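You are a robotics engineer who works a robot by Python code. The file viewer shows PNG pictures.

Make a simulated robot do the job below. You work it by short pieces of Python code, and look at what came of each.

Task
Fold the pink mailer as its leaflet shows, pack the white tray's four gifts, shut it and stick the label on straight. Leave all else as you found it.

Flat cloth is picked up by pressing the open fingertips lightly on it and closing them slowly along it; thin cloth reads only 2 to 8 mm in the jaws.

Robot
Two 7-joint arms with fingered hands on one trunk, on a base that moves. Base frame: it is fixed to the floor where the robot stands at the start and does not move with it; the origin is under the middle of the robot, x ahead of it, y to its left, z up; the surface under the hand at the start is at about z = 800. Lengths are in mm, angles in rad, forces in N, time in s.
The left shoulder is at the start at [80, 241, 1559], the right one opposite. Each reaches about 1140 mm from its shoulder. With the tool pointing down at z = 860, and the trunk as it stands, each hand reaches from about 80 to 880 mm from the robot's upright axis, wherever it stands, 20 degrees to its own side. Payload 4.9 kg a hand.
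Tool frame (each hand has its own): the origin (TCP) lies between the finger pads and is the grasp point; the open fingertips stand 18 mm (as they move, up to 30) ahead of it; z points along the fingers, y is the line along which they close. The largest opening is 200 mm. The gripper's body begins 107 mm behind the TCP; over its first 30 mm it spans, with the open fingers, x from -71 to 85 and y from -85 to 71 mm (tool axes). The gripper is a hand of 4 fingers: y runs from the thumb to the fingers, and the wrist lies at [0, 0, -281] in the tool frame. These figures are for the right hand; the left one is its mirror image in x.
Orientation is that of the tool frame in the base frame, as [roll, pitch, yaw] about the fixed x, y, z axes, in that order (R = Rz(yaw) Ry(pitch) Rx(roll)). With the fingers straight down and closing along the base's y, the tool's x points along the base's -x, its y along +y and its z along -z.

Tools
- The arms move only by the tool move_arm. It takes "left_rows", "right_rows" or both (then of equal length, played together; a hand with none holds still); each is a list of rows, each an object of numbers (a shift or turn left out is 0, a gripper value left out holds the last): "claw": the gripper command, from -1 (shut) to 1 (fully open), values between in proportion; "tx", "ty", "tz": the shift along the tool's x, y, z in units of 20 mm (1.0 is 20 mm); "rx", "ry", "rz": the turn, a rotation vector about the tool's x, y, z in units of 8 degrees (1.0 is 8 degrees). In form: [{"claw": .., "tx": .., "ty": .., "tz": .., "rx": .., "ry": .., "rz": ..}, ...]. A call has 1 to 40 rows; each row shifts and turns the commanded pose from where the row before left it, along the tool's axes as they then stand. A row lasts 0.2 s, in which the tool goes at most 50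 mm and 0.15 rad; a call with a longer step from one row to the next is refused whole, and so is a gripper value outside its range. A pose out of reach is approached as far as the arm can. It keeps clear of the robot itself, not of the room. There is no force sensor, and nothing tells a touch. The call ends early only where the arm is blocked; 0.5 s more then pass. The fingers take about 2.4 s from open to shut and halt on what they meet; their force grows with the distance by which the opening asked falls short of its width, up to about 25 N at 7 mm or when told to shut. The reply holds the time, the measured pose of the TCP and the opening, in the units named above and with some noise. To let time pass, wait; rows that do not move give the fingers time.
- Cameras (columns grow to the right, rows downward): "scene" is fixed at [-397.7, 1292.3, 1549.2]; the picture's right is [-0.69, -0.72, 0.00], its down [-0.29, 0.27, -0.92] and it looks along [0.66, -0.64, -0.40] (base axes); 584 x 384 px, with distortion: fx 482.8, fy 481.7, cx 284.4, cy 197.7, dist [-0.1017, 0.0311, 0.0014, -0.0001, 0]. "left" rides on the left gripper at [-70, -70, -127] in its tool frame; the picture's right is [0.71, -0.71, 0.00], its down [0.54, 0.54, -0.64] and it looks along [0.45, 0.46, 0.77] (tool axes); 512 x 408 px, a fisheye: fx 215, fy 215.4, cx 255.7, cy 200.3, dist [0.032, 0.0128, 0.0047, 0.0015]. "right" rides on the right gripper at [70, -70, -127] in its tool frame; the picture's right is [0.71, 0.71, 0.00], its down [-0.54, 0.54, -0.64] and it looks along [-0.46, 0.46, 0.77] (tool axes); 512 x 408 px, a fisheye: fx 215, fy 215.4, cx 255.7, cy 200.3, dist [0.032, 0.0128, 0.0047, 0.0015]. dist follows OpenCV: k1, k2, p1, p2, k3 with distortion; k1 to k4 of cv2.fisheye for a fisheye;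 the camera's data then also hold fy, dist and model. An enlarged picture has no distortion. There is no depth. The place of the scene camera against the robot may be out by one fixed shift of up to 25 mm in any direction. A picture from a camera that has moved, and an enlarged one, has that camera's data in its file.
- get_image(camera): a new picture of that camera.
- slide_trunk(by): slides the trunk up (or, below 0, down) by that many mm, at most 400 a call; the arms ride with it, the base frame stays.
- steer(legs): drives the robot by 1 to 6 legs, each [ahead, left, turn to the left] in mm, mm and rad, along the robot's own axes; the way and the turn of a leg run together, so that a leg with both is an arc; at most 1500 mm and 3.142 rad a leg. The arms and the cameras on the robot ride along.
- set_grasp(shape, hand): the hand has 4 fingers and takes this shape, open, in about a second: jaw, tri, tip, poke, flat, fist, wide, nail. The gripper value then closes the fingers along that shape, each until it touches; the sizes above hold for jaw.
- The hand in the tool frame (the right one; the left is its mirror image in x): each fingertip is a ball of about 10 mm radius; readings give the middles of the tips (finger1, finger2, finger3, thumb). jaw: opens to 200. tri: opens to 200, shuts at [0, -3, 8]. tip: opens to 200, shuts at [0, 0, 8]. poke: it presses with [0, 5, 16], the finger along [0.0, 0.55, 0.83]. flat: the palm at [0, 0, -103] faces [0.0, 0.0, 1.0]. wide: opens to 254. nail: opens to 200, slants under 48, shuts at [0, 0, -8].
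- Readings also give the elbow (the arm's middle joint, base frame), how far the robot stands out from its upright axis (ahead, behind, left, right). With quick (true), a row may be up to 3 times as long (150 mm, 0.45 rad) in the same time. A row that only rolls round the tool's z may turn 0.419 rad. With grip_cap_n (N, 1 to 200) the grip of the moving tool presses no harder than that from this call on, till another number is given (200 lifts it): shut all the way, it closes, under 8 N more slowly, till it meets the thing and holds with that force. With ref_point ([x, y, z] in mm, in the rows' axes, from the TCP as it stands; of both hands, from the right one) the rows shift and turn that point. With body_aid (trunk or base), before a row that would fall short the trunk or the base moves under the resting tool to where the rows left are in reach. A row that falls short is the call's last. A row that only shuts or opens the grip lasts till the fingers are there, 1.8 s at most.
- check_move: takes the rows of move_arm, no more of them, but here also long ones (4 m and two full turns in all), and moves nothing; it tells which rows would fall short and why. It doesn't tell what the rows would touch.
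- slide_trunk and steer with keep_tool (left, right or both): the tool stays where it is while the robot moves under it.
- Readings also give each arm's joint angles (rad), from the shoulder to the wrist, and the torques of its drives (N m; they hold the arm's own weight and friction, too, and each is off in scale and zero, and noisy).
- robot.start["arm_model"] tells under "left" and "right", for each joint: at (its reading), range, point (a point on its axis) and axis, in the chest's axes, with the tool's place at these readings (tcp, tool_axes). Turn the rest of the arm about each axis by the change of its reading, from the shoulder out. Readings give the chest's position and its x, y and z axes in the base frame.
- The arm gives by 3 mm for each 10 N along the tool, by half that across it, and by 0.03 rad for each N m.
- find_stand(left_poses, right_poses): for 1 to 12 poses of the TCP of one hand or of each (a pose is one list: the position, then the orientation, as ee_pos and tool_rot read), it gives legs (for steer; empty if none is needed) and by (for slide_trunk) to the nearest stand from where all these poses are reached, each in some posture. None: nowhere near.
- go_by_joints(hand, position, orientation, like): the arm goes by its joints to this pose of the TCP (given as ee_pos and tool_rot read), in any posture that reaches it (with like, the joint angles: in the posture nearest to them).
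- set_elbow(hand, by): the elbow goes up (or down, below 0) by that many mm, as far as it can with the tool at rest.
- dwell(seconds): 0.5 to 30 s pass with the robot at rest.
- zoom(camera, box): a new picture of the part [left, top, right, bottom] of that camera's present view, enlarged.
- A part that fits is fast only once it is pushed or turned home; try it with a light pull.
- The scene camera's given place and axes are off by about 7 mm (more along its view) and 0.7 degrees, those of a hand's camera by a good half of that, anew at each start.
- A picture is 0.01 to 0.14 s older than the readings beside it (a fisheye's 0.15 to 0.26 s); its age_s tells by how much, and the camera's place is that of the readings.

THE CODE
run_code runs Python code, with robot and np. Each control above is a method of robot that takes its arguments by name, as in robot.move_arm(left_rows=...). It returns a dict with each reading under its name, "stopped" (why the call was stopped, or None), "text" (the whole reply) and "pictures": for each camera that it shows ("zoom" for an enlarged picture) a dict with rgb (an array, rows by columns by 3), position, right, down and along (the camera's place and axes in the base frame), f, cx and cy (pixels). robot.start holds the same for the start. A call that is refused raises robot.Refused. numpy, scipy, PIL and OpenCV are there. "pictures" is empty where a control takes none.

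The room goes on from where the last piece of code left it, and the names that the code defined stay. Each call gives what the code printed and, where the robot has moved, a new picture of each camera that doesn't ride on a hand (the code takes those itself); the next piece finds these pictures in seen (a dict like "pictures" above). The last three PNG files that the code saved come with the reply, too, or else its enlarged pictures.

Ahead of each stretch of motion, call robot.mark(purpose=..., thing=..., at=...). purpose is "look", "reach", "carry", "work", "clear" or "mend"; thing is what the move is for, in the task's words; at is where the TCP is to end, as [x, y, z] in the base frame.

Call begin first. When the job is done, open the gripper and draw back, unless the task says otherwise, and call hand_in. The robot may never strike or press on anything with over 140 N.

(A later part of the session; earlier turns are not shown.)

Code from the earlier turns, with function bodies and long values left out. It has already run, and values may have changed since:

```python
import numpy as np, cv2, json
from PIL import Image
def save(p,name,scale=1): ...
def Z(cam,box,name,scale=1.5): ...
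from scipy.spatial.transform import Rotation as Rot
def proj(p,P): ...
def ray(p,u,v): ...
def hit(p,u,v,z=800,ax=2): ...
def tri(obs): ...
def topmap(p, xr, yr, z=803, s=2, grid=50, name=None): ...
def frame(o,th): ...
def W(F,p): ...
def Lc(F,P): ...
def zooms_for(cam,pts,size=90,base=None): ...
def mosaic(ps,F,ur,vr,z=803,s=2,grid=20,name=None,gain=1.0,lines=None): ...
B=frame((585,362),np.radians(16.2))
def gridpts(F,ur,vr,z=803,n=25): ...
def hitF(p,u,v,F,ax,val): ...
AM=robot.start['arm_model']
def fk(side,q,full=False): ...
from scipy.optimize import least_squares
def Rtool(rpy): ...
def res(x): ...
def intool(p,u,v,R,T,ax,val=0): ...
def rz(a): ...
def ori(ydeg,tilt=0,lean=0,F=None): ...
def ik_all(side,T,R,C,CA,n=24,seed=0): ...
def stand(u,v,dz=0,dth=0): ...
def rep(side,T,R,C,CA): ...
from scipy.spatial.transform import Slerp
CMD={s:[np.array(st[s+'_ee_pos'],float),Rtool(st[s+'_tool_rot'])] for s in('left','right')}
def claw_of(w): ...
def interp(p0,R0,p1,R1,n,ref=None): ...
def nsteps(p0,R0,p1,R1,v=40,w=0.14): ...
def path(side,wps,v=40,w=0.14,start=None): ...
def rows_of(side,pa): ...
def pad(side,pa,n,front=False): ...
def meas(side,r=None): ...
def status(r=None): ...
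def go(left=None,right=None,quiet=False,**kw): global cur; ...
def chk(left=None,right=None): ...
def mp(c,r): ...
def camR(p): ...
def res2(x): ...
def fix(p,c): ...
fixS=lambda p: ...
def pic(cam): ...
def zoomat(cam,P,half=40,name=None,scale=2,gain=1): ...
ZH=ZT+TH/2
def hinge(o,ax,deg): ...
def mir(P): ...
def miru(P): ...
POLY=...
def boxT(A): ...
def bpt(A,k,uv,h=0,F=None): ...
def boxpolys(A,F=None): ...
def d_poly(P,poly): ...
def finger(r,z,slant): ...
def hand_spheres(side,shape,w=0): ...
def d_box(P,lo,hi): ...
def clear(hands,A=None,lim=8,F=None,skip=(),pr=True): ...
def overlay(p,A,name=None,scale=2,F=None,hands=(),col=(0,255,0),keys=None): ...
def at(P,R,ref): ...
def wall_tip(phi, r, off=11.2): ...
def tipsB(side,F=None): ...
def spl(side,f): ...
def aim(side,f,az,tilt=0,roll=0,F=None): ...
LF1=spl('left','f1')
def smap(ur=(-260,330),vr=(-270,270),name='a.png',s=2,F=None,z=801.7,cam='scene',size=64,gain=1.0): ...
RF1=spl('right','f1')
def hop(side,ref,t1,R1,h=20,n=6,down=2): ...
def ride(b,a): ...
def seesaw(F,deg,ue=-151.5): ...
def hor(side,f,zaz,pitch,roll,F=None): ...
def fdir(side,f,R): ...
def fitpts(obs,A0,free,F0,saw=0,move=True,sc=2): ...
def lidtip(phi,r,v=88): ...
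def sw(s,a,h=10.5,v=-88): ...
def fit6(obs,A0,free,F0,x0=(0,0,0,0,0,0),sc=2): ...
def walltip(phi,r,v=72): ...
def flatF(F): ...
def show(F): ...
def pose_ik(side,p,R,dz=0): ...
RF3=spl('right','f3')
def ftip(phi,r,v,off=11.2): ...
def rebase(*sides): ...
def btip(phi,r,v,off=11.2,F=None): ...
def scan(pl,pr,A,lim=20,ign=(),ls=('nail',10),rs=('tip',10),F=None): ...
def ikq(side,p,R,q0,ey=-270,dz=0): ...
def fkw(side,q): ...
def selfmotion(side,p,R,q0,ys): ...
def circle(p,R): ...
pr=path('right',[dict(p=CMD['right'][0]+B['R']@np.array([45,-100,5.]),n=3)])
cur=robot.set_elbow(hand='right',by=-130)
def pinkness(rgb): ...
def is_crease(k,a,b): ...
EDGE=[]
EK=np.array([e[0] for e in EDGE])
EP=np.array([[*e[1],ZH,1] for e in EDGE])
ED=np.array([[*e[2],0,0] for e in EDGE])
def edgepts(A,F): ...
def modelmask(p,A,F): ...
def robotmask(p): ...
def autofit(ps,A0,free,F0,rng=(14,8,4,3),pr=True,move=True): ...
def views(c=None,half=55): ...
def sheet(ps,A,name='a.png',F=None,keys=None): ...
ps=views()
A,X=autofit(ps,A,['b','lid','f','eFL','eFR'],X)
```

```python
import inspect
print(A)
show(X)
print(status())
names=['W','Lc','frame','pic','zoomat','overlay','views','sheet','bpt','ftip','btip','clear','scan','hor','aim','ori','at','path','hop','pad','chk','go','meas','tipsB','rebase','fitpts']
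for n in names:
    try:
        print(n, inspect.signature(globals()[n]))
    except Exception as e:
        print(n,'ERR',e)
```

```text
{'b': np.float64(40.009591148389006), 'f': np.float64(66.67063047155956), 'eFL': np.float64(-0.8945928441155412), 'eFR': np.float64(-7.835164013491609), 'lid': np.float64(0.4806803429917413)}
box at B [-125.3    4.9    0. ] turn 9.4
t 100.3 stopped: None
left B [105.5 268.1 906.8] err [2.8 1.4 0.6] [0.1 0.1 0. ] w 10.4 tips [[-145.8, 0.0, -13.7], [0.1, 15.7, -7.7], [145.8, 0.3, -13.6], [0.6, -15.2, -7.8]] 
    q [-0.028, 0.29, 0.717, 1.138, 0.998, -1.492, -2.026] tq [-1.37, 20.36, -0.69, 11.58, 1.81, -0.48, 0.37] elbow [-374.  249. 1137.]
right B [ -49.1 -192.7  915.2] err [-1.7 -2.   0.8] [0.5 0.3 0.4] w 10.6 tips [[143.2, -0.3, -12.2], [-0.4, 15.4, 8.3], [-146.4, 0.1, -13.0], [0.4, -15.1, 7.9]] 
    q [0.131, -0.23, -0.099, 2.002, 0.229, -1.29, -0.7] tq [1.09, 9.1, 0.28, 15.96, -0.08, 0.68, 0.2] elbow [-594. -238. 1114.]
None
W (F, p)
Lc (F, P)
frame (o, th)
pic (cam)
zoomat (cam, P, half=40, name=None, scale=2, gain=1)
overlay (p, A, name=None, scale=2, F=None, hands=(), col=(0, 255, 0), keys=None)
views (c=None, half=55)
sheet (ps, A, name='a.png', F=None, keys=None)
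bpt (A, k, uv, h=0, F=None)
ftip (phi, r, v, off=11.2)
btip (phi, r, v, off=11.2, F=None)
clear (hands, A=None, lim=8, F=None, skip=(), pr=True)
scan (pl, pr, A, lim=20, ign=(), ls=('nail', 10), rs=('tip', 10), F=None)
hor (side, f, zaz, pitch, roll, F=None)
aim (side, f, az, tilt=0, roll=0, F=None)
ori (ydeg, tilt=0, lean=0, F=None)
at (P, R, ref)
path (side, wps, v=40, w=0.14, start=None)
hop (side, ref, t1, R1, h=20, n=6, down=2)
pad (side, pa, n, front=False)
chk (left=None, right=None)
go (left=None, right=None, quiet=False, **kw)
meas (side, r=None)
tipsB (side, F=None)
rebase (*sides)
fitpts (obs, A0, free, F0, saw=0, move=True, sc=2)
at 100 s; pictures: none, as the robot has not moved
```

```python
A.update(f=77,eFL=-7.5,eFR=-6.5,b=40,lid=0)
ps=views()
print(type(ps), len(ps))
sheet(ps,A,'a.png')
```

```text
<class 'list'> 3
at 100 s; pictures: a.png
```

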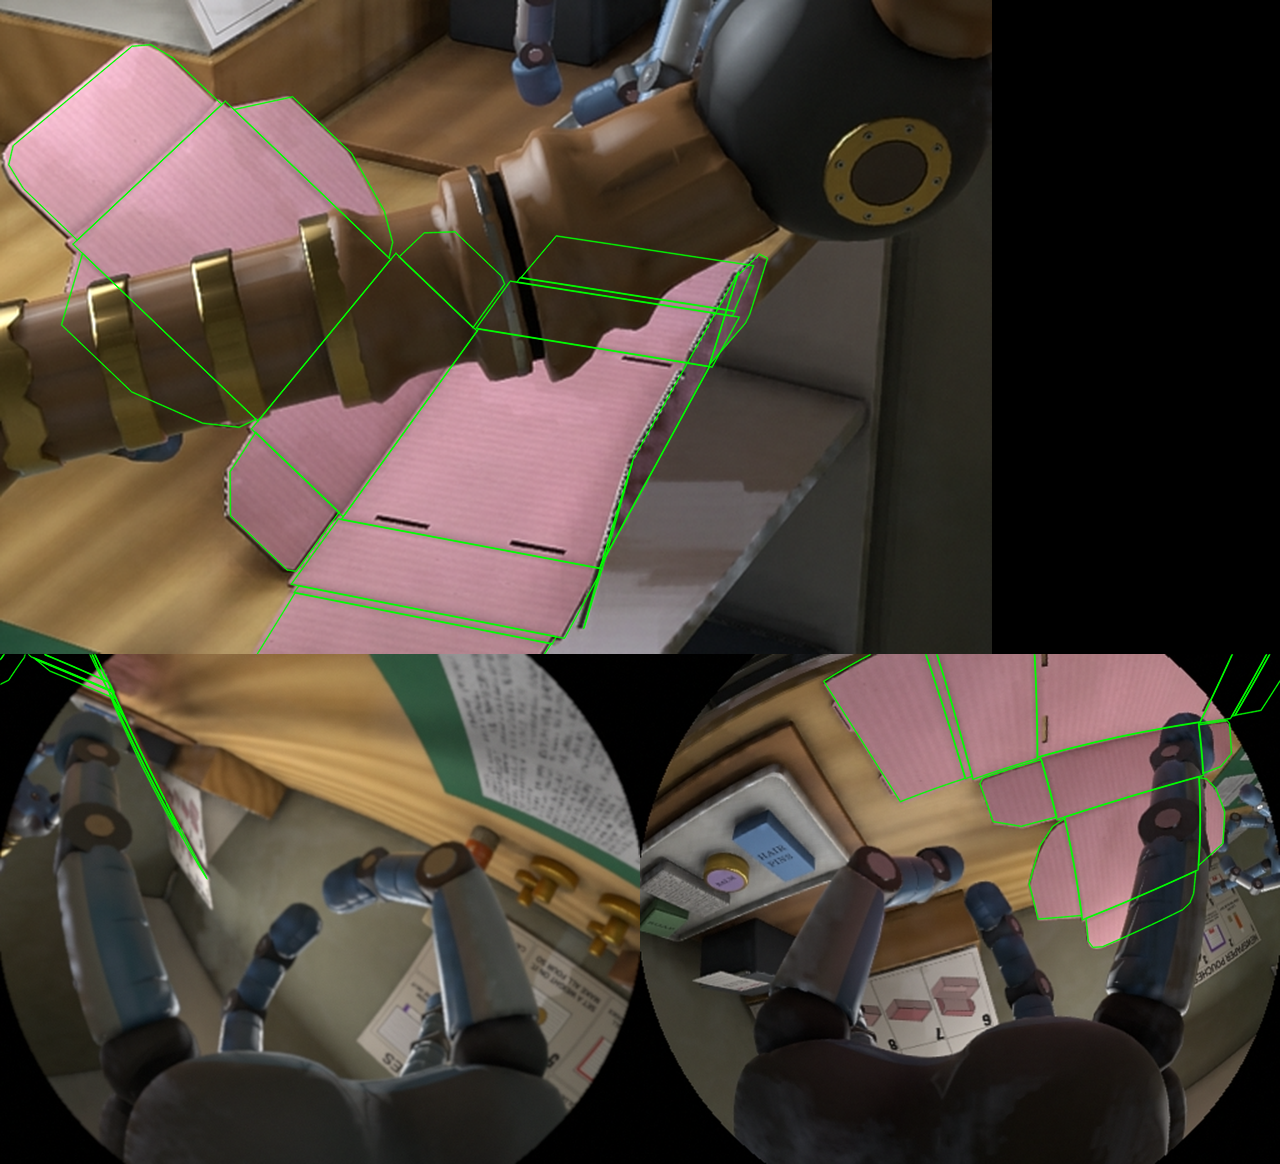

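```python
print({k:np.array(v).tolist() for k,v in POLY.items()})
```

```text
{'base': [[-66.5, -108.7], [-66.5, 108.7], [66.5, 108.7], [66.5, -108.7]], 'f': [[-66.5, -106.0], [-66.5, 106.0], [-129.5, 106.0], [-129.5, -106.0]], 'b': [[66.5, -106.0], [66.5, 106.0], [129.7, 106.0], [129.7, -106.0]], 'eBL': [[69.5, 105.5], [69.5, 163.5], [73.5, 167.5], [111.0, 167.5], [124.5, 143.0], [127.0, 105.5]], 'eBR': [[69.5, -105.5], [69.5, -163.5], [73.5, -167.5], [111.0, -167.5], [124.5, -143.0], [127.0, -105.5]], 'eFL': [[-69.5, 105.5], [-69.5, 163.5], [-73.5, 167.5], [-111.0, 167.5], [-124.5, 143.0], [-127.0, 105.5]], 'eFR': [[-69.5, -105.5], [-69.5, -163.5], [-73.5, -167.5], [-111.0, -167.5], [-124.5, -143.0], [-127.0, -105.5]], 'lid': [[129.7, -97.5], [129.7, 97.5], [257.7, 97.5], [257.7, -97.5]], 'dL': [[131.0, 97.5], [135.0, 112.0], [150.0, 130.0], [186.0, 151.0], [233.0, 151.0], [251.0, 97.5]], 'dR': [[131.0, -97.5], [135.0, -112.0], [150.0, -130.0], [186.0, -151.0], [233.0, -151.0], [251.0, -97.5]], 't': [[257.7, -92.5], [257.7, 92.5], [295.0, 92.5], [309.0, 86.5], [315.0, 72.0], [315.0, -72.0], [309.0, -86.5], [295.0, -92.5]], 'oL': [[-68.0, 108.7], [68.0, 108.7], [68.0, 172.0], [-68.0, 172.0]], 'sL': [[-64.0, 172.0], [64.0, 172.0], [64.0, 178.3], [-64.0, 178.3]], 'iL': [[-63.5, 178.3], [63.5, 178.3], [60.5, 239.3], [-60.5, 239.3]], 'oR': [[-68.0, -108.7], [68.0, -108.7], [68.0, -172.0], [-68.0, -172.0]], 'sR': [[-64.0, -172.0], [64.0, -172.0], [64.0, -178.3], [-64.0, -178.3]], 'iR': [[-63.5, -178.3], [63.5, -178.3], [60.5, -239.3], [-60.5, -239.3]]}
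at 100 s; pictures: none, as the robot has not moved
```

```python
A0=dict(f=77,eFL=-7.5,eFR=-6.5,b=40,lid=0)
res=[]
qR=np.array(cur['right_joint angles'])
for f,ref in (('f1',RF1),('f3',RF3)):
  for pu in (0,12):
    for az in (-15,0,15,30,45,60,75):
      for tilt in (-20,-10,0,10):
        for roll in (-60,-45,-30,-15,0,15):
            R=aim('right',f,az,tilt,roll)
            p=at(W(X,[pu,40,802]),R,ref)
            c=clear([('right','tip',10,p,R)],dict(A0,b=142),lim=30,pr=False)
            c=[x for x in c if not (x[1].startswith('r:'+f+'.') and x[2] in('base','table') and x[1][-3:] in('tip','ist'))]
            hard=min([x[0] for x in c if x[2] not in('lid','t','dR','dL') and not (x[2] in('base','table') and x[1].startswith('r:'+f))]+[30])
            soft=min([x[0] for x in c if x[2] in('lid','t','dR','dL')]+[30])
            res.append((min(hard,soft+12),hard,soft,f,pu,az,tilt,roll,c[:3]))
res.sort(key=lambda x:-x[0])
for r in res[:25]: print(r)
```

```text
(-3.3, -3.3, -13.3, 'f1', 12, 75, 10, 0, [(-13.3, 'r:f1.mid', 'lid'), (-12.1, 'r:f2.mid', 'dR'), (-3.3, 'r:f2.tip', 'oR')])
(-3.3, -3.3, -13.3, 'f3', 12, 75, 10, 0, [(-13.3, 'r:f3.mid', 'lid'), (-12.1, 'r:th.mid', 'dR'), (-3.3, 'r:th.tip', 'oR')])
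(-4.1, -4.1, -11.9, 'f1', 12, -15, -10, 15, [(-11.9, 'r:cam', 'dL'), (-7.1, 'r:palm', 't'), (-4.8, 'r:palm', 'lid')])
(-4.1, -4.1, -7.1, 'f3', 12, -15, -10, 15, [(-7.1, 'r:palm', 't'), (-4.8, 'r:palm', 'lid'), (-4.5, 'r:palm', 'dL')])
(-4.1, -4.1, -16.0, 'f3', 12, 15, -10, -15, [(-16.0, 'r:neck', 't'), (-4.8, 'r:palm', 'lid'), (-4.1, 'r:f3.prox', 'f')])
(-4.600000000000001, -4.1, -16.6, 'f1', 12, 15, -10, -15, [(-16.6, 'r:cam', 't'), (-12.7, 'r:cam', 'lid'), (-4.1, 'r:f1.prox', 'f')])
(-5.2, -5.2, -10.0, 'f1', 12, -15, -10, 0, [(-10.0, 'r:cam', 'dL'), (-6.8, 'r:neck', 't'), (-5.2, 'r:f1.prox', 'f')])
(-5.2, -5.2, -9.2, 'f1', 12, 15, -10, 0, [(-9.2, 'r:neck', 't'), (-8.1, 'r:cam', 'lid'), (-5.2, 'r:f1.prox', 'f')])
(-5.2, -5.2, -6.8, 'f3', 12, -15, -10, 0, [(-6.8, 'r:neck', 't'), (-5.2, 'r:f3.prox', 'f'), (-3.7, 'r:palm', 'lid')])
(-5.2, -5.2, -9.2, 'f3', 12, 15, -10, 0, [(-9.2, 'r:neck', 't'), (-5.2, 'r:f3.prox', 'f'), (-3.7, 'r:palm', 'lid')])
(-5.600000000000001, -0.9, -17.6, 'f1', 12, -15, 0, -30, [(-17.6, 'r:palm', 't'), (-14.7, 'r:palm', 'lid'), (-0.9, 'r:f1.prox', 'f')])
(-5.600000000000001, -0.9, -17.6, 'f3', 12, -15, 0, -30, [(-17.6, 'r:palm', 't'), (-14.7, 'r:palm', 'lid'), (-0.9, 'r:f3.prox', 'f')])
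(-6.0, -6.0, -14.2, 'f1', 0, 30, -10, 0, [(-14.2, 'r:neck', 't'), (-6.4, 'r:palm', 'lid'), (-6.0, 'r:f1.prox', 'f')])
(-6.0, -6.0, -17.0, 'f1', 12, 0, -10, 0, [(-17.0, 'r:cam', 'dL'), (-6.0, 'r:f1.prox', 'f'), (-4.4, 'r:cam', 'lid')])
(-6.0, -6.0, -14.2, 'f3', 0, 30, -10, 0, [(-14.2, 'r:neck', 't'), (-6.4, 'r:palm', 'lid'), (-6.0, 'r:f3.prox', 'f')])
(-6.0, -6.0, -3.7, 'f3', 12, 0, -10, 0, [(-6.0, 'r:f3.prox', 'f'), (-3.7, 'r:palm', 't'), (-1.0, 'r:palm', 'lid')])
(-6.3, -6.3, -17.2, 'f1', 0, -15, 10, -45, [(-17.2, 'r:palm', 't'), (-11.7, 'r:palm', 'lid'), (-6.3, 'r:f1.prox', 'f')])
(-6.3, -6.3, -17.2, 'f3', 0, -15, 10, -45, [(-17.2, 'r:palm', 't'), (-11.7, 'r:palm', 'lid'), (-6.3, 'r:f3.prox', 'f')])
(-7.0, -7.0, -8.3, 'f1', 12, 30, -10, 15, [(-8.3, 'r:palm', 'lid'), (-8.2, 'r:palm', 't'), (-7.0, 'r:f1.prox', 'f')])
(-7.0, -7.0, -8.3, 'f3', 12, 30, -10, 15, [(-8.3, 'r:palm', 'lid'), (-8.2, 'r:palm', 't'), (-7.0, 'r:f3.prox', 'f')])
(-7.899999999999999, -2.9, -19.9, 'f1', 0, 0, 0, -30, [(-19.9, 'r:neck', 't'), (-10.7, 'r:palm', 'lid'), (-2.9, 'r:f1.prox', 'f')])
(-7.899999999999999, -2.9, -19.9, 'f3', 0, 0, 0, -30, [(-19.9, 'r:neck', 't'), (-10.7, 'r:palm', 'lid'), (-2.9, 'r:f3.prox', 'f')])
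(-8.2, -8.2, -11.1, 'f1', 12, -15, -10, -15, [(-11.1, 'r:cam', 't'), (-10.2, 'r:cam', 'lid'), (-8.2, 'r:f1.prox', 'f')])
(-8.2, -8.2, -1.2, 'f1', 12, 15, -10, 15, [(-8.2, 'r:f1.prox', 'f'), (-1.2, 'r:palm', 't'), (-0.6, 'r:palm', 'lid')])
(-8.2, -8.2, -1.2, 'f3', 12, -15, -10, -15, [(-8.2, 'r:f3.prox', 'f'), (-1.2, 'r:palm', 't'), (-0.6, 'r:palm', 'lid')])
at 100 s; pictures: none, as the robot has not moved
```

```python
print('Rhalf f3 dir',fdir('right','f3',CMD['right'][1]),'z',(CMD['right'][1][:,2]@B['R']).round(2),'tip',tipsB('right'))
for az,tilt,roll,pu,pv in [(0,-5,0,15,45),(10,-5,0,15,45),(10,-5,-10,15,45),(20,-5,-10,18,45),(20,-5,-20,18,45),(0,-3,-15,18,45)]:
    R=aim('right','f3',az,tilt,roll); p=at(W(X,[pu,pv,802]),R,RF3)
    print((az,tilt,roll,pu),'TCP',Lc(B,p).round(),'wrist',Lc(B,p-281*R[:,2]).round(),'turn',np.degrees(Rot.from_matrix(R@CMD['right'][1].T).magnitude()).round())
    q,e=ikq('right',p,R,qR); print('   q',q.round(2),round(e,2),'elbow',Lc(B,fkw('right',q)[2][3]).round())
    clear([('right','tip',10,p,R)],dict(A0,b=142),lim=8)
print(np.array(AM['right']['range']).round(2).T, np.array(AM['left']['range']).round(2).T)
```

```text
Rhalf f3 dir (np.float64(-29.0), np.float64(32.0)) z [ 0.47  0.21 -0.86] tip [[ -26.   -81.5  910.3]
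 [  58.8 -200.   915.9]
 [ 100.7 -339.9  941.9]
 [  35.4 -212.4  900.8]]
(0, -5, 0, 15) TCP [-259.   29.  777.] wrist [-283.   25. 1057.] turn 68.0
   q [-0.84 -0.17  0.    1.71 -0.06 -1.48 -0.89] 0.0 elbow [-559. -281. 1110.]
[(-21.2, 'r:palm', 't'), (-15.9, 'r:palm', 'lid'), (-9.8, 'r:f3.tip', 'base'), (-7.5, 'r:f3.tip', 'table'), (4.5, 'r:f3.prox', 'f'), (4.8, 'r:palm', 'dL')]
(10, -5, 0, 15) TCP [-253.    4.  777.] wrist [-276.   -4. 1057.] turn 77.0
   q [-0.63 -0.21 -0.11  1.74 -0.06 -1.46 -1.17] 0.0 elbow [-579. -281. 1111.]
[(-22.3, 'r:palm', 't'), (-16.9, 'r:palm', 'lid'), (-9.8, 'r:f3.tip', 'base'), (-7.5, 'r:f3.tip', 'table'), (5.3, 'r:f3.prox', 'f')]
(10, -5, -10, 15) TCP [-254.    8.  778.] wrist [-261.  -46. 1054.] turn 74.0
   q [-0.48 -0.24 -0.13  1.76  0.11 -1.39 -1.31] 0.0 elbow [-597. -281. 1113.]
[(-25.8, 'r:neck', 't'), (-17.6, 'r:palm', 'lid'), (-9.8, 'r:f3.tip', 'base'), (-7.5, 'r:f3.tip', 'table'), (5.8, 'r:f3.prox', 'f')]
(20, -5, -10, 18) TCP [-241.  -14.  778.] wrist [-239.  -68. 1054.] turn 83.0
   q [-0.49 -0.23 -0.06  1.75  0.16 -1.44 -1.55] 0.0 elbow [-590. -281. 1113.]
[(-26.1, 'r:neck', 't'), (-24.3, 'r:palm', 'lid'), (-9.8, 'r:f3.tip', 'base'), (-7.5, 'r:f3.tip', 'table'), (7.0, 'r:th.prox', 'f')]
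(20, -5, -20, 18) TCP [-243.  -10.  779.] wrist [-218. -106. 1042.] turn 82.0
   q [-0.46 -0.22  0.02  1.72  0.36 -1.44 -1.66] 0.0 elbow [-587. -281. 1112.]
[(-26.2, 'r:neck', 't'), (-24.2, 'r:palm', 'lid'), (-9.8, 'r:f3.tip', 'base'), (-7.5, 'r:f3.tip', 'table'), (-3.6, 'r:palm', 'f'), (3.5, 'r:palm', 'dR')]
(0, -3, -15, 18) TCP [-257.   34.  783.] wrist [-260.  -40. 1054.] turn 64.0
   q [-0.51 -0.23 -0.12  1.76  0.19 -1.37 -1.13] 0.0 elbow [-593. -281. 1113.]
[(-25.8, 'r:palm', 't'), (-21.3, 'r:palm', 'lid'), (-9.8, 'r:f3.tip', 'base'), (-7.5, 'r:f3.tip', 'table')]
[[-1.87 -1.15 -2.57  0.03 -2.86 -2.01 -3.  ]
 [ 1.87  2.16  2.57  2.57  2.86  2.01  3.  ]] [[-1.87 -1.15 -2.57  0.03 -2.86 -2.01 -3.  ]
 [ 1.87  2.16  2.57  2.57  2.86  2.01  3.  ]]
at 100 s; pictures: none, as the robot has not moved
```

```python
rebase('left','right')
Rpin=aim('right','f3',0,-7,0)
pr=path('right',[dict(p=at(W(X,[5,-70,925]),Rot.from_matrix(Slerp([0,1],Rot.from_matrix([CMD['right'][1],Rpin]))(0.75).as_matrix()).as_matrix(),RF3),R=Slerp([0,1],Rot.from_matrix([CMD['right'][1],Rpin]))(0.75).as_matrix(),ref=RF3,n=8),
                 dict(p=at(W(X,[10,38,865]),Rpin,RF3),R=Rpin,ref=RF3,n=4),
                 dict(p=at(W(X,[13,45,824]),Rpin,RF3),n=2)])
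Rk4=hor('left','f1',-70,22,14,F=X); Rk5=hor('left','f1',-68,40,25,F=X)
pl=path('left',[dict(p=at(W(X,[152,150,852]),Rk4,LF1),R=Rk4,ref=LF1,n=8),dict(p=at(btip(40,104,55,19),Rk4,LF1),n=5)])
scan(pl,pr,A0,lim=20)
chk(pl,pr)
def sl(Ra,Rb,t): return Slerp([0,1],Rot.from_matrix([Ra,Rb]))(t).as_matrix()
PUSH=[(45,101,0),(55,95,0),(67,85,0),(80,75,0),(93,64,.1),(106,55,.3),(118,53,.55),(130,52,.8),(142,52,1)]
for ph,r,t in PUSH:
    R=sl(Rk4,Rk5,t); p=at(btip(ph,r,50),R,LF1)
    print(ph,end=' '); c=clear([('left','nail',10,p,R),('right','tip',10,at(W(X,[13,45,802]),Rpin,RF3),Rpin)],dict(A0,b=ph),lim=14,pr=False); print([x for x in c if not x[1].startswith('r:f3.tip')])
```

```text
14 rows [(-0.9, 'row12', 'l:f1.prox', 'dL'), (2.7, 'row12', 'l:f1.mid', 'lid'), (7.7, 'row4', 'r:th.tip', 'f'), (10.6, 'row4', 'r:th.tip', 'eFR'), (11.6, 'row12', 'l:f2.prox', 't'), (12.3, 'row13', 'r:f3.tip', 'base'), (14.6, 'row13', 'r:f3.tip', 'table'), (14.9, 'row7', 'l:f3.mid', 'glue'), (16.8, 'row13', 'r:f3.prox', 'f')]
every row is in reach
left fingertips at the last pose, as now bent (base frame): [[581.0, 449.0, 852.0], [694.0, 531.0, 897.0], [798.0, 633.0, 919.0], [692.0, 543.0, 870.0]]
right fingertips at the last pose, as now bent (base frame): [[197.0, 256.0, 789.0], [321.0, 332.0, 788.0], [456.0, 380.0, 826.0], [334.0, 305.0, 788.0]]
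45 [(-3.4, 'l:f1.prox', 'dL'), (-2.5, 'l:f1.mid', 'lid'), (-0.3, 'r:f3.prox', 'f'), (11.8, 'l:f2.prox', 't')]
55 [(-0.3, 'l:f1.tip', 'lid'), (-0.3, 'r:f3.prox', 'f'), (3.5, 'l:f1.mid', 'dL')]
67 [(-0.3, 'l:f1.tip', 'lid'), (-0.3, 'r:f3.prox', 'f'), (10.2, 'l:palm', 'dL'), (12.9, 'l:f1.tip', 'b')]
80 [(-0.4, 'l:f1.tip', 'lid'), (-0.3, 'r:f3.prox', 'f'), (4.7, 'l:f1.tip', 'b')]
93 [(-0.4, 'l:f1.tip', 'b'), (-0.4, 'l:f1.tip', 'lid'), (-0.3, 'r:f3.prox', 'f')]
106 [(-0.4, 'l:f1.tip', 'b'), (-0.3, 'r:f3.prox', 'f'), (2.3, 'l:f1.tip', 'lid')]
118 [(-0.4, 'l:f1.tip', 'b'), (-0.3, 'r:f3.prox', 'f'), (3.6, 'l:f1.tip', 'lid')]
130 [(-0.4, 'l:f1.tip', 'b'), (-0.3, 'r:f3.prox', 'f'), (4.2, 'l:f1.tip', 'lid'), (32.6, 'f1.tip', 'f3.dist')]
142 [(-13.7, 'r:palm', 't'), (-9.5, 'r:palm', 'lid'), (-0.4, 'l:f1.tip', 'b'), (-0.3, 'r:f3.prox', 'f'), (4.2, 'l:f1.tip', 'lid'), (10.4, 'r:palm', 'dL'), (22.0, 'f1.tip', 'f3.dist')]
at 100 s; pictures: scene
```

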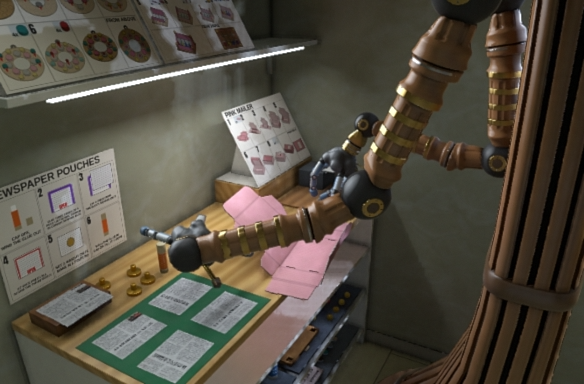

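```python
Rq=sl(CMD['right'][1],Rpin,0.75)
pr=path('right',[dict(p=at(W(X,[0,-70,945]),Rq,RF3),R=Rq,ref=RF3,n=8),
                 dict(p=at(W(X,[10,38,865]),Rpin,RF3),R=Rpin,ref=RF3,n=4),
                 dict(p=at(W(X,[13,47,822]),Rpin,RF3),n=2)])
pl=path('left',[dict(p=at(W(X,[148,146,857]),Rk4,LF1),R=Rk4,ref=LF1,n=8),dict(p=at(btip(40,104,58,23),Rk4,LF1),n=6)])
scan(pl,pr,A0,lim=20)
robot.mark(purpose='reach',thing='pink mailer: back wall and base',at=[float(x) for x in pr[-1][0]])
go(pl,pr)
print(tipsB('right')[2],tipsB('left')[0],Lc(X,btip(40,104,58,23)).round(1))
ps=views(); sheet(ps,A0,'a.png')
```

```text
14 rows [(-1.8, 'row8', 'l:f1.mid', 'dL'), (5.3, 'row10', 'l:f1.tip', 'lid'), (10.3, 'row13', 'r:f3.tip', 'base'), (12.6, 'row13', 'r:f3.tip', 'table'), (15.0, 'row13', 'r:f3.prox', 'f'), (15.1, 'row13', 'l:f2.prox', 't'), (19.4, 'row7', 'l:f3.mid', 'glue')]
t 104.2 stopped: None
left B [156.7 133.4 877.6] err [-1.4 -2.6 -0.2] [ 0.1 -0.2 -0.1] w 10.4 tips [[-145.8, 0.0, -13.7], [0.1, 15.7, -7.7], [145.8, 0.3, -13.6], [0.6, -15.2, -7.8]] 
    q [-0.126, 0.408, 0.644, 0.883, 0.988, -1.335, -2.105] tq [-1.22, 23.96, -0.3, 11.04, 1.85, -0.72, 0.35] elbow [-324.  230. 1161.]
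right B [-261.8   31.3  792.9] err [-1.6  1.   0.4] [ 0.1  0.  -0.4] w 10.6 tips [[143.2, -0.3, -12.2], [-0.4, 15.4, 8.3], [-146.4, 0.1, -13.0], [0.4, -15.1, 7.9]] 
    q [-0.309, -0.23, -0.438, 1.778, -0.162, -1.463, -0.991] tq [0.05, 6.15, -0.1, 15.15, -0.82, 0.0, 0.21] elbow [-604. -254. 1112.]
[ 13.3  47.3 823.6] [157.4  57.  849.5] [161.   58.  849.9]
at 104 s; pictures: scene, a.png
```

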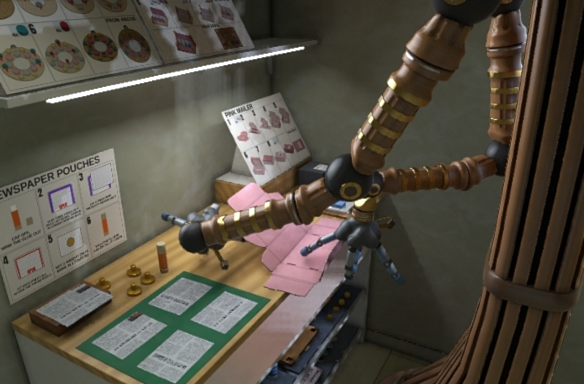

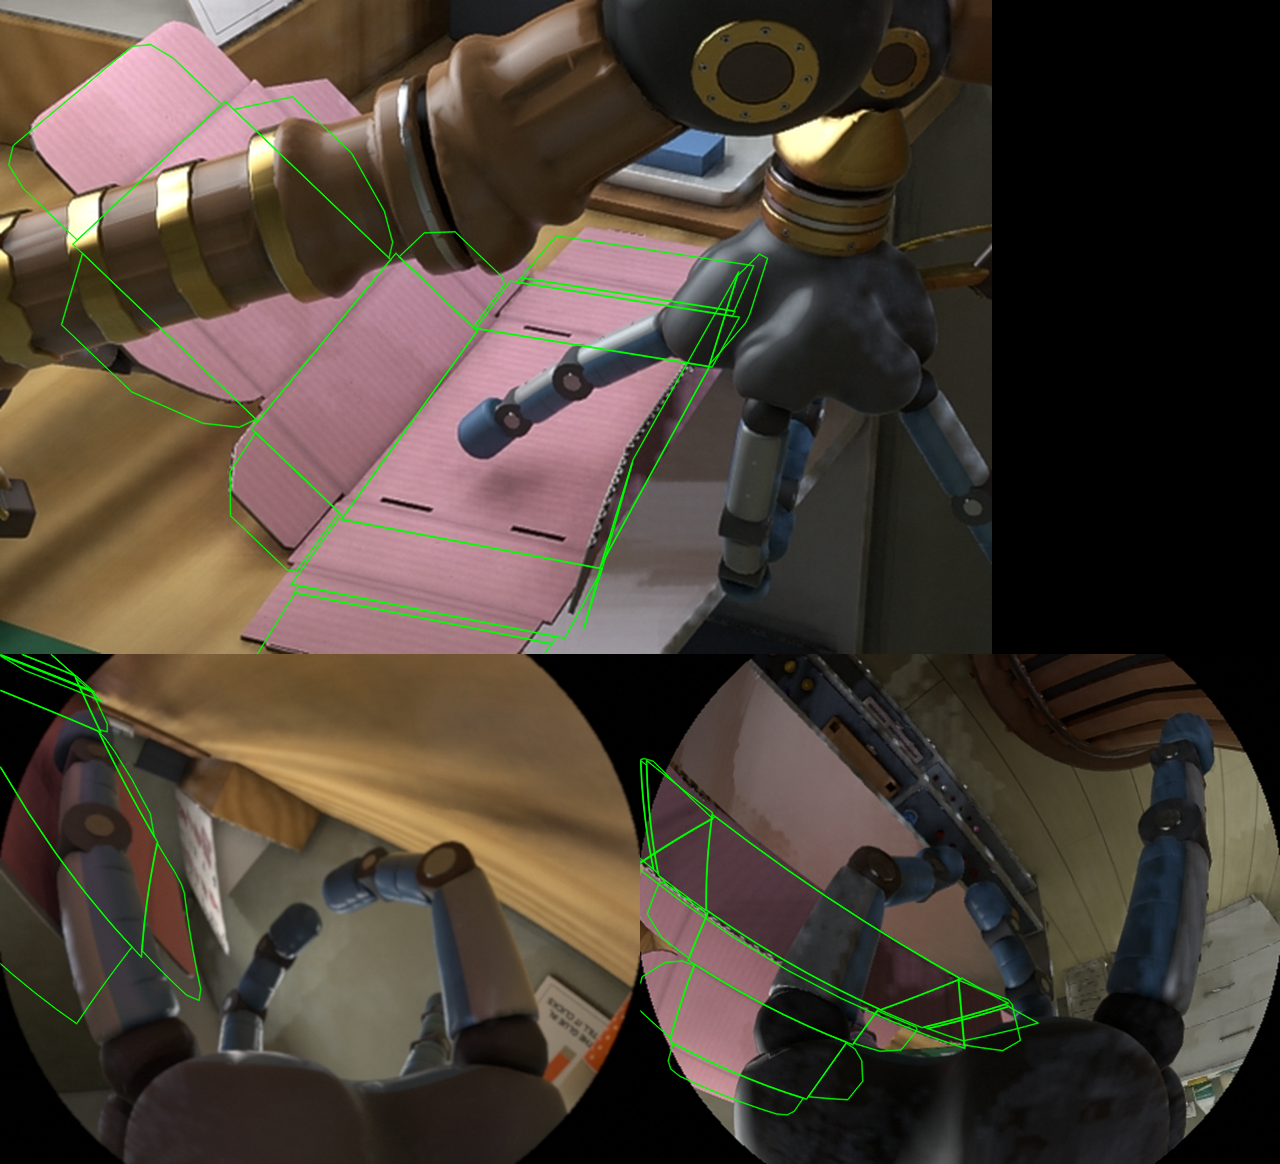

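```python
p=ps[0]
obs=[(p,(406,504.5),'base',(35,102)),(p,(538,534),'base',(-35,102)),(p,(547,331),'base',(35,-102)),(p,(241,638),'iL',(60.5,239.3))][:3]
A1,F1,Fs=fitpts(obs,A0,[],X,sc=1.7); show(F1)
sheet(ps,A0,'a.png',F=F1)
```

```text
shift [  1.2 -12.8  -3.2] saw 0.0 {} res [0.3 0.2 0.1]
box at B [-124.    -7.9    0. ] turn 6.2
at 104 s; pictures: a.png
```

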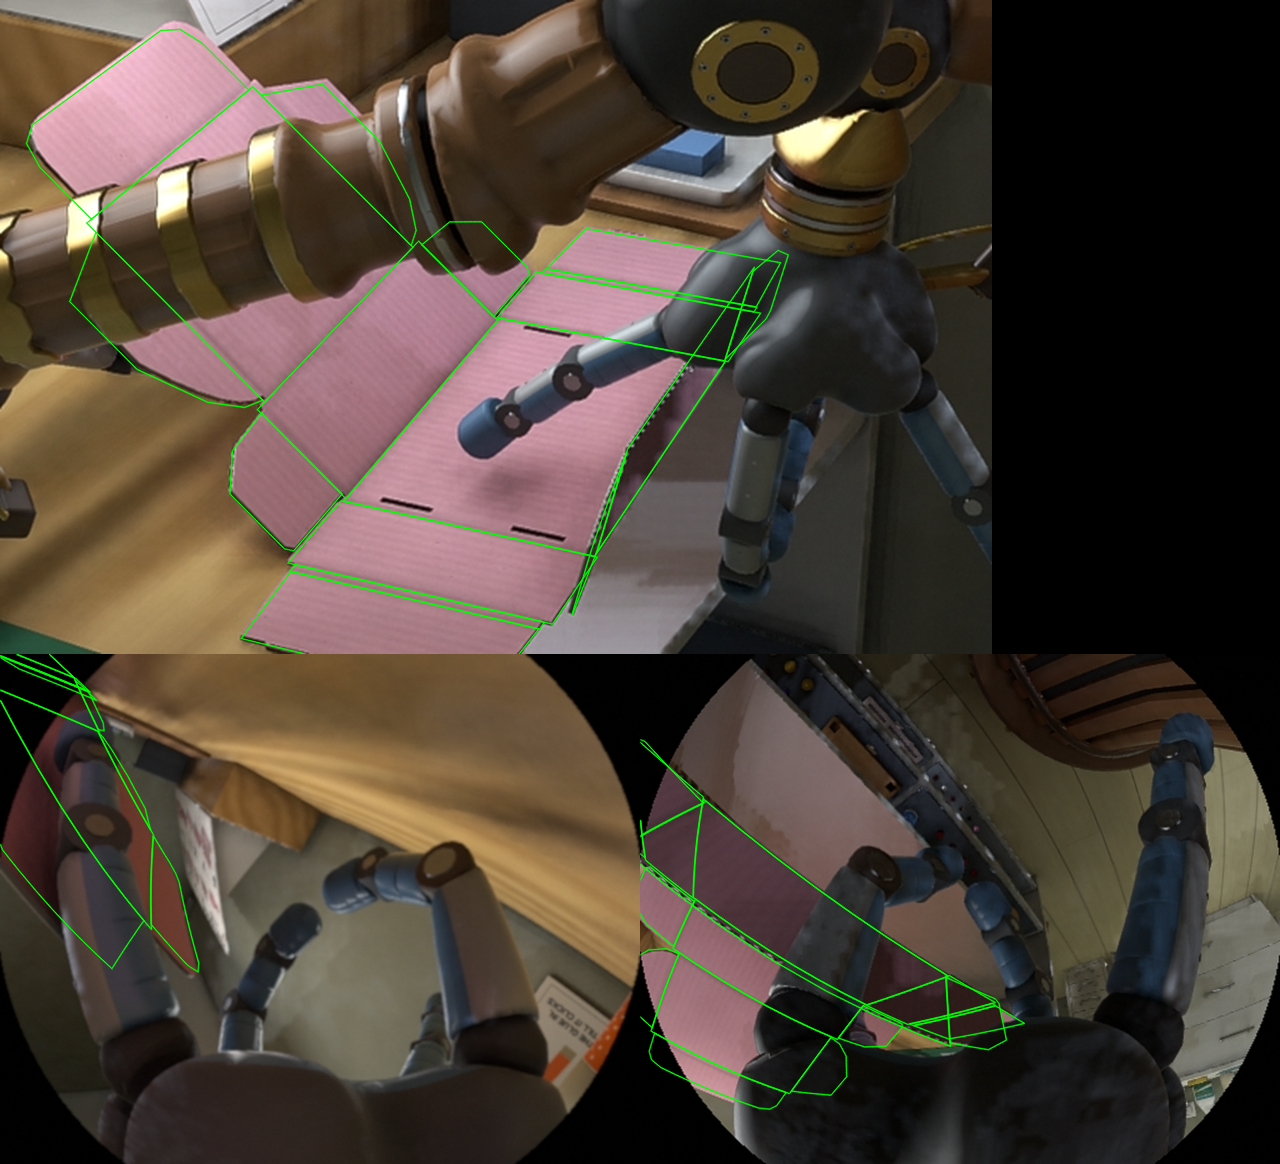

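```python
X=F1; rebase('left','right')
print(tipsB('right')[2],tipsB('left')[0])
Rpin=CMD['right'][1]
pr=path('right',[dict(p=at(W(X,[13,52,814]),Rpin,RF3),n=1),dict(p=at(W(X,[11,52,798]),Rpin,RF3),n=2)])
Rk4=CMD['left'][1]; Rk5=hor('left','f1',-68,40,25,F=X)
wps=[]
for ph,r,t,v in [(45,99,0,70),(55,92,0,64),(67,82,0,58),(80,72,0,55),(93,62,.1,54),(106,55,.3,52)]:
    R=sl(Rk4,Rk5,t); wps.append(dict(p=at(btip(ph,r,v),R,LF1),R=R,ref=LF1,n=2 if ph>45 else 1))
pl=path('left',wps); pl=pad('left',pl,len(pl)+3,front=True)
robot.mark(purpose='work',thing='pink mailer: back wall',at=[float(x) for x in pl[-1][0]])
go(pl,pr)
print(tipsB('right')[2],tipsB('left')[0],Lc(X,btip(106,55,52)).round(1))
ps=views(); sheet(ps,dict(A0,b=100),'a.png')
```

```text
[ 10.9  60.9 823.6] [154.2  78.4 849.5]
t 107.5 stopped: None
left B [ 71.2  91.6 887.7] err [ 3.5  1.6 -1.6] [-0.1  0.1  0.1] w 10.4 tips [[-143.7, 1.2, -9.9], [0.1, 15.7, -7.7], [145.8, 0.3, -13.6], [0.6, -15.2, -7.8]] 
    q [-0.346, 0.117, 0.588, 1.33, 1.051, -1.265, -1.876] tq [-2.08, 12.86, 0.18, 10.95, 1.05, -1.13, 0.14] elbow [-445.  223. 1119.]
right B [-255.3   24.   773.5] err [3.6 1.2 5. ] [ 0.5 -2.2  0.2] w 10.6 tips [[143.2, -0.3, -12.2], [-0.4, 15.4, 8.3], [-146.4, 0.1, -13.0], [0.4, -15.1, 7.9]] 
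    q [-0.307, -0.248, -0.417, 1.74, -0.183, -1.37, -1.004] tq [0.66, 1.29, 0.09, 10.0, -0.09, -1.38, 0.27] elbow [-607. -257. 1116.]
[ 15.1  53.4 809.9] [ 67.   50.9 855.6] [ 62.1  52.  856.6]
at 107 s; pictures: scene, a.png
```

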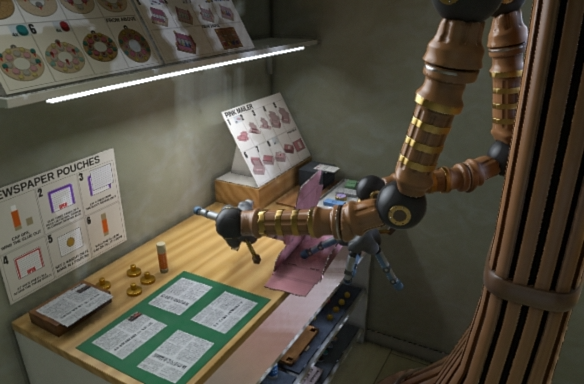

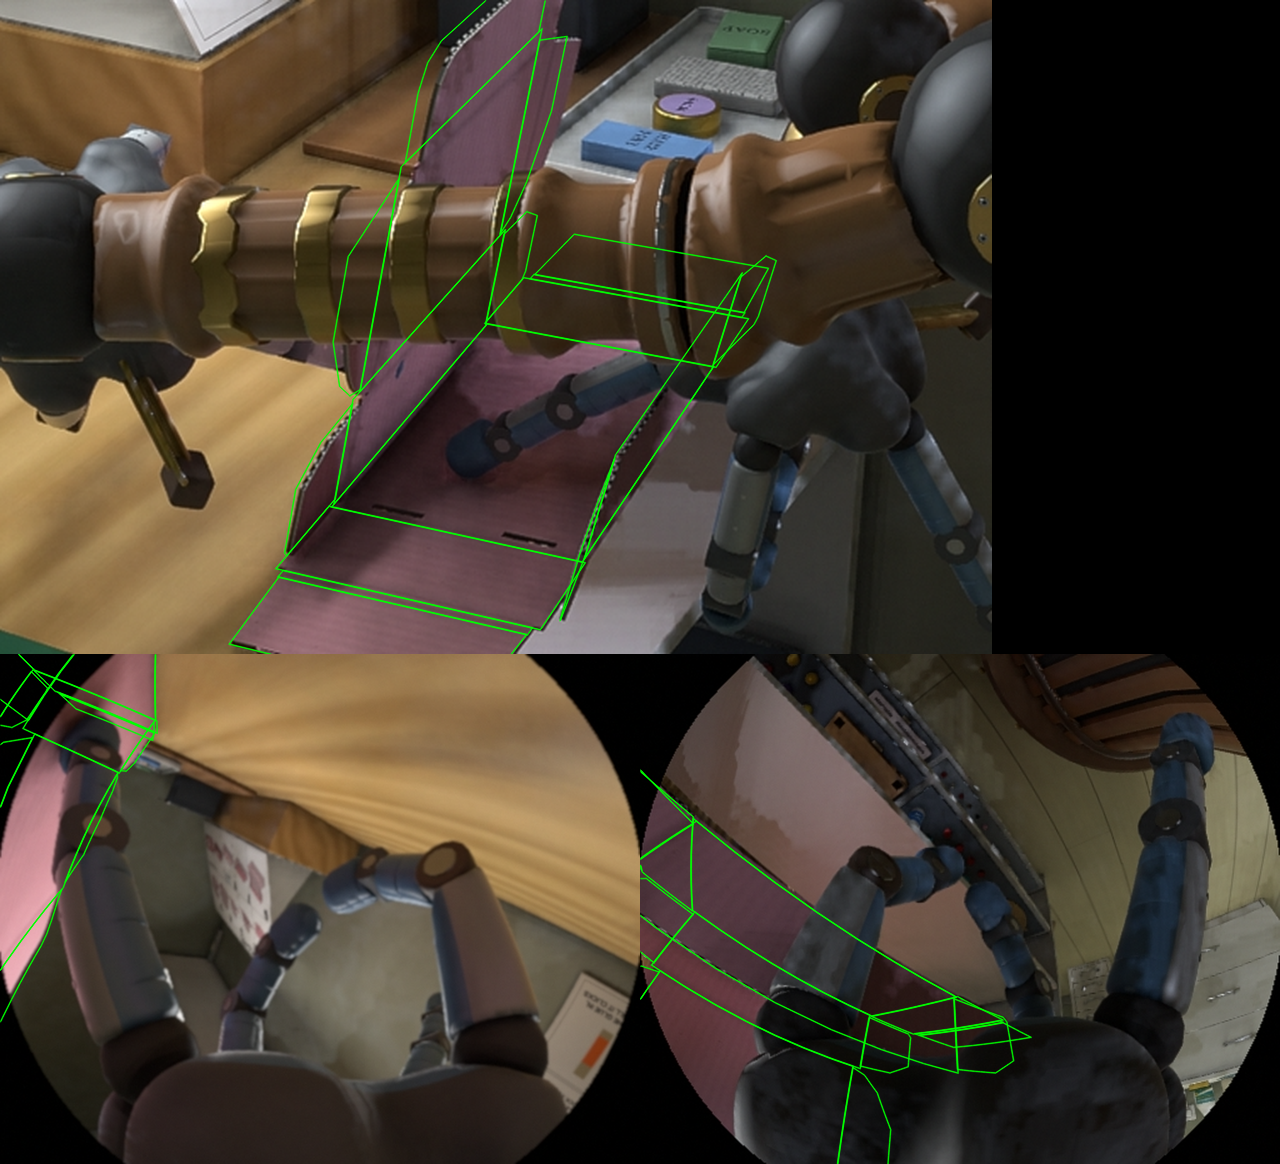

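```python
wps=[]
for ph,r,t,v in [(120,53,.55,52),(133,52,.8,52),(144,52,1,52),(153,52,1,52)]:
    R=sl(Rk4,Rk5,t); wps.append(dict(p=at(btip(ph,r,v),R,LF1),R=R,ref=LF1,n=2))
pl=path('left',wps)
robot.mark(purpose='work',thing='pink mailer: back wall',at=[float(x) for x in pl[-1][0]])
go(pl,None)
print(tipsB('right')[2],tipsB('left')[0],Lc(X,btip(144,52,52)).round(1))
ps=views(); sheet(ps,dict(A0,b=142),'a.png')
```

```text
t 109.6 stopped: None
left B [ 37.3  69.7 878.6] err [3.6 3.9 5.3] [-0.2  1.7 -0.4] w 10.4 tips [[-140.6, 2.2, -9.5], [0.1, 15.7, -7.7], [145.8, 0.3, -13.6], [0.6, -15.2, -7.8]] 
    q [-0.412, 0.058, 0.508, 1.497, 0.805, -1.278, -1.744] tq [-6.22, 3.34, -2.57, 6.02, -0.4, -2.8, -0.09] elbow [-469.  225. 1112.]
right B [-257.    22.3  773.6] err [ 2.  -0.5  5.1] [ 0.6 -2.7  0.1] w 10.6 tips [[143.2, -0.3, -12.2], [-0.4, 15.4, 8.3], [-145.2, -0.3, -11.6], [0.4, -15.1, 7.9]] 
    q [-0.307, -0.253, -0.417, 1.744, -0.19, -1.363, -1.0] tq [0.73, 2.68, 0.72, 10.45, -0.32, -0.76, 0.14] elbow [-613. -259. 1116.]
[ 12.1  51.  809.6] [ 32.1  53.5 844.9] [ 31.   52.  840.3]
at 110 s; pictures: scene, a.png
```

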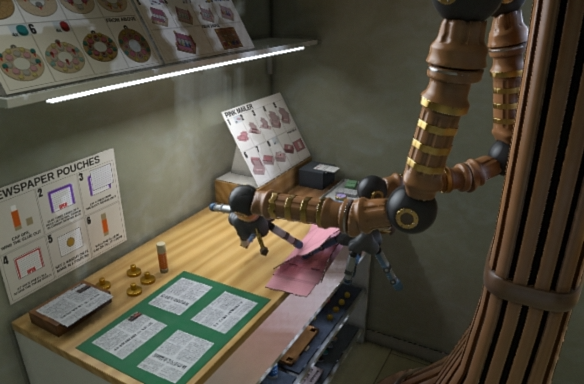

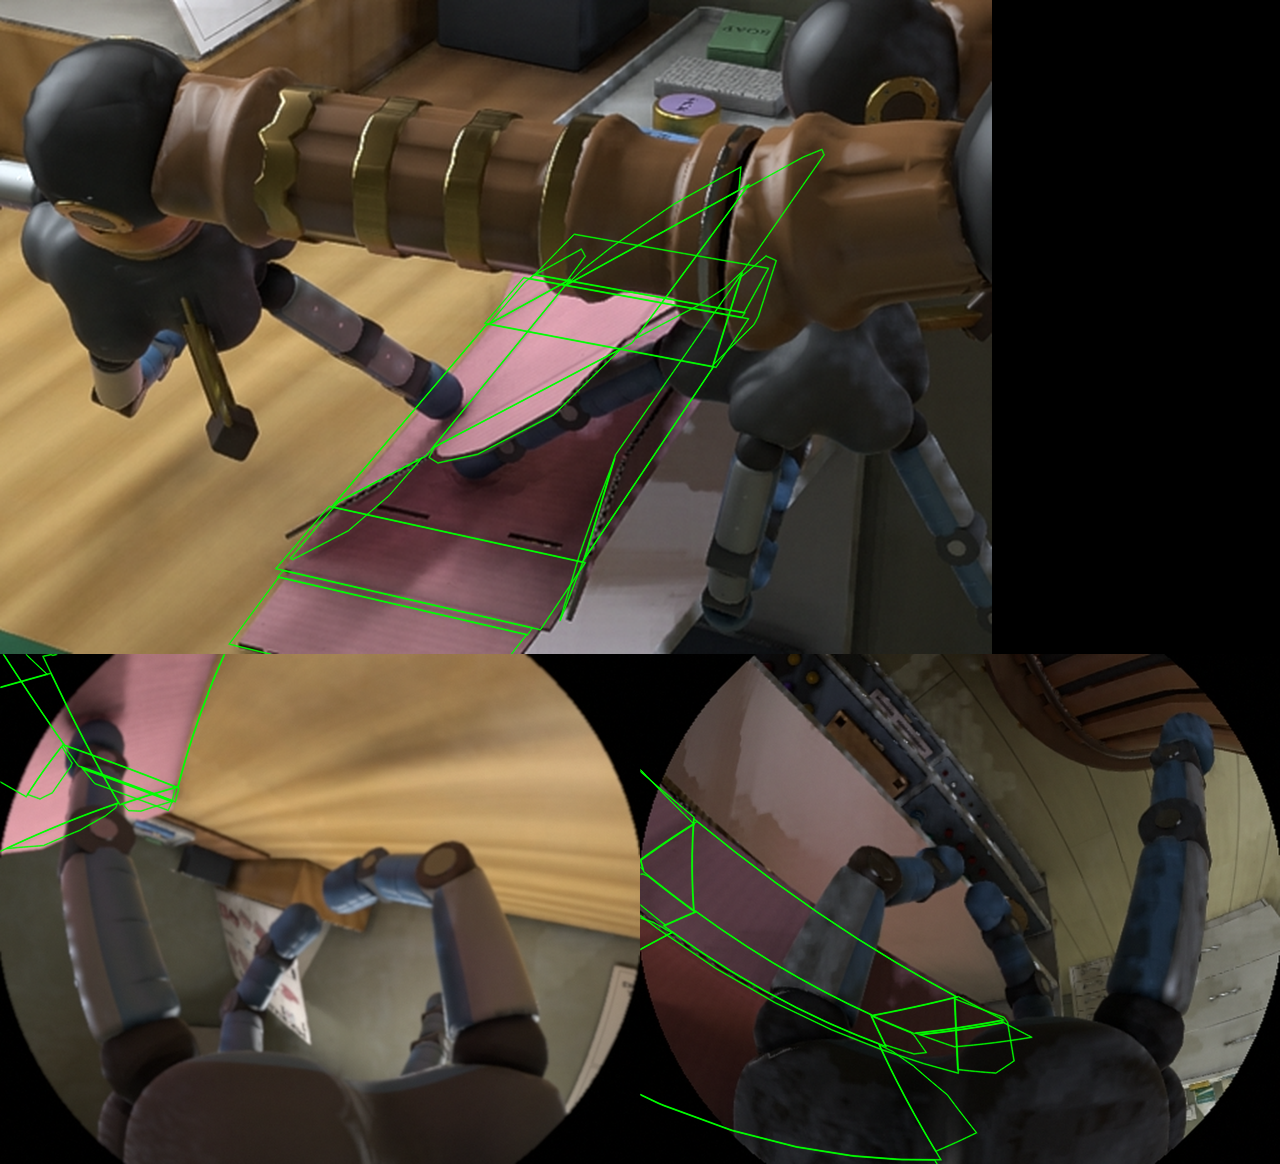

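```python
cur=robot.dwell(seconds=3)
print(tipsB('left')[0])
wps=[]
for ph,r,t,v,off in [(130,53,1,52,11.2),(105,54,.9,56,11.2),(85,56,.8,66,13),(72,62,.8,95,22)]:
    R=sl(Rk4,Rk5,t); wps.append(dict(p=at(btip(ph,r,v,off),R,LF1),R=R,ref=LF1,n=2))
pl=path('left',wps)
clear([('left','nail',10,pl[-1][0],pl[-1][1])],dict(A0,b=77),lim=25)
robot.mark(purpose='clear',thing='pink mailer: back wall',at=[float(x) for x in pl[-1][0]])
go(pl,None)
ps=views(); sheet(ps,dict(A0,b=77),'a.png')
```

```text
[ 23.4  55.9 843.6]
[(15.7, 'l:f1.tip', 'b'), (16.0, 'l:f1.tip', 'lid'), (16.3, 'l:f1.tip', 'dL'), (17.7, 'l:f1.tip', 'eBL')]
t 114.7 stopped: None
left B [110.7 125.3 890.2] err [ 1.4  2.  -0.4] [ 0.1 -0.1 -0.3] w 10.4 tips [[-144.2, 0.6, -11.8], [0.1, 15.7, -7.7], [145.8, 0.3, -13.6], [0.6, -15.2, -7.8]] 
    q [-0.302, 0.251, 0.628, 1.279, 0.792, -1.365, -1.925] tq [-1.43, 20.15, -0.45, 12.63, 1.45, -0.01, 0.4] elbow [-386.  209. 1131.]
right B [-258.2   22.9  772.5] err [0.8 0.1 4. ] [ 0.5 -2.5  0.1] w 10.6 tips [[143.2, -0.3, -12.2], [-0.4, 15.4, 8.3], [-146.6, -0.6, -14.0], [0.4, -15.1, 7.9]] 
    q [-0.307, -0.251, -0.417, 1.74, -0.187, -1.368, -1.004] tq [1.27, 4.95, 0.96, 11.27, -0.46, -0.67, 0.25] elbow [-612. -261. 1115.]
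at 115 s; pictures: scene, a.png
```

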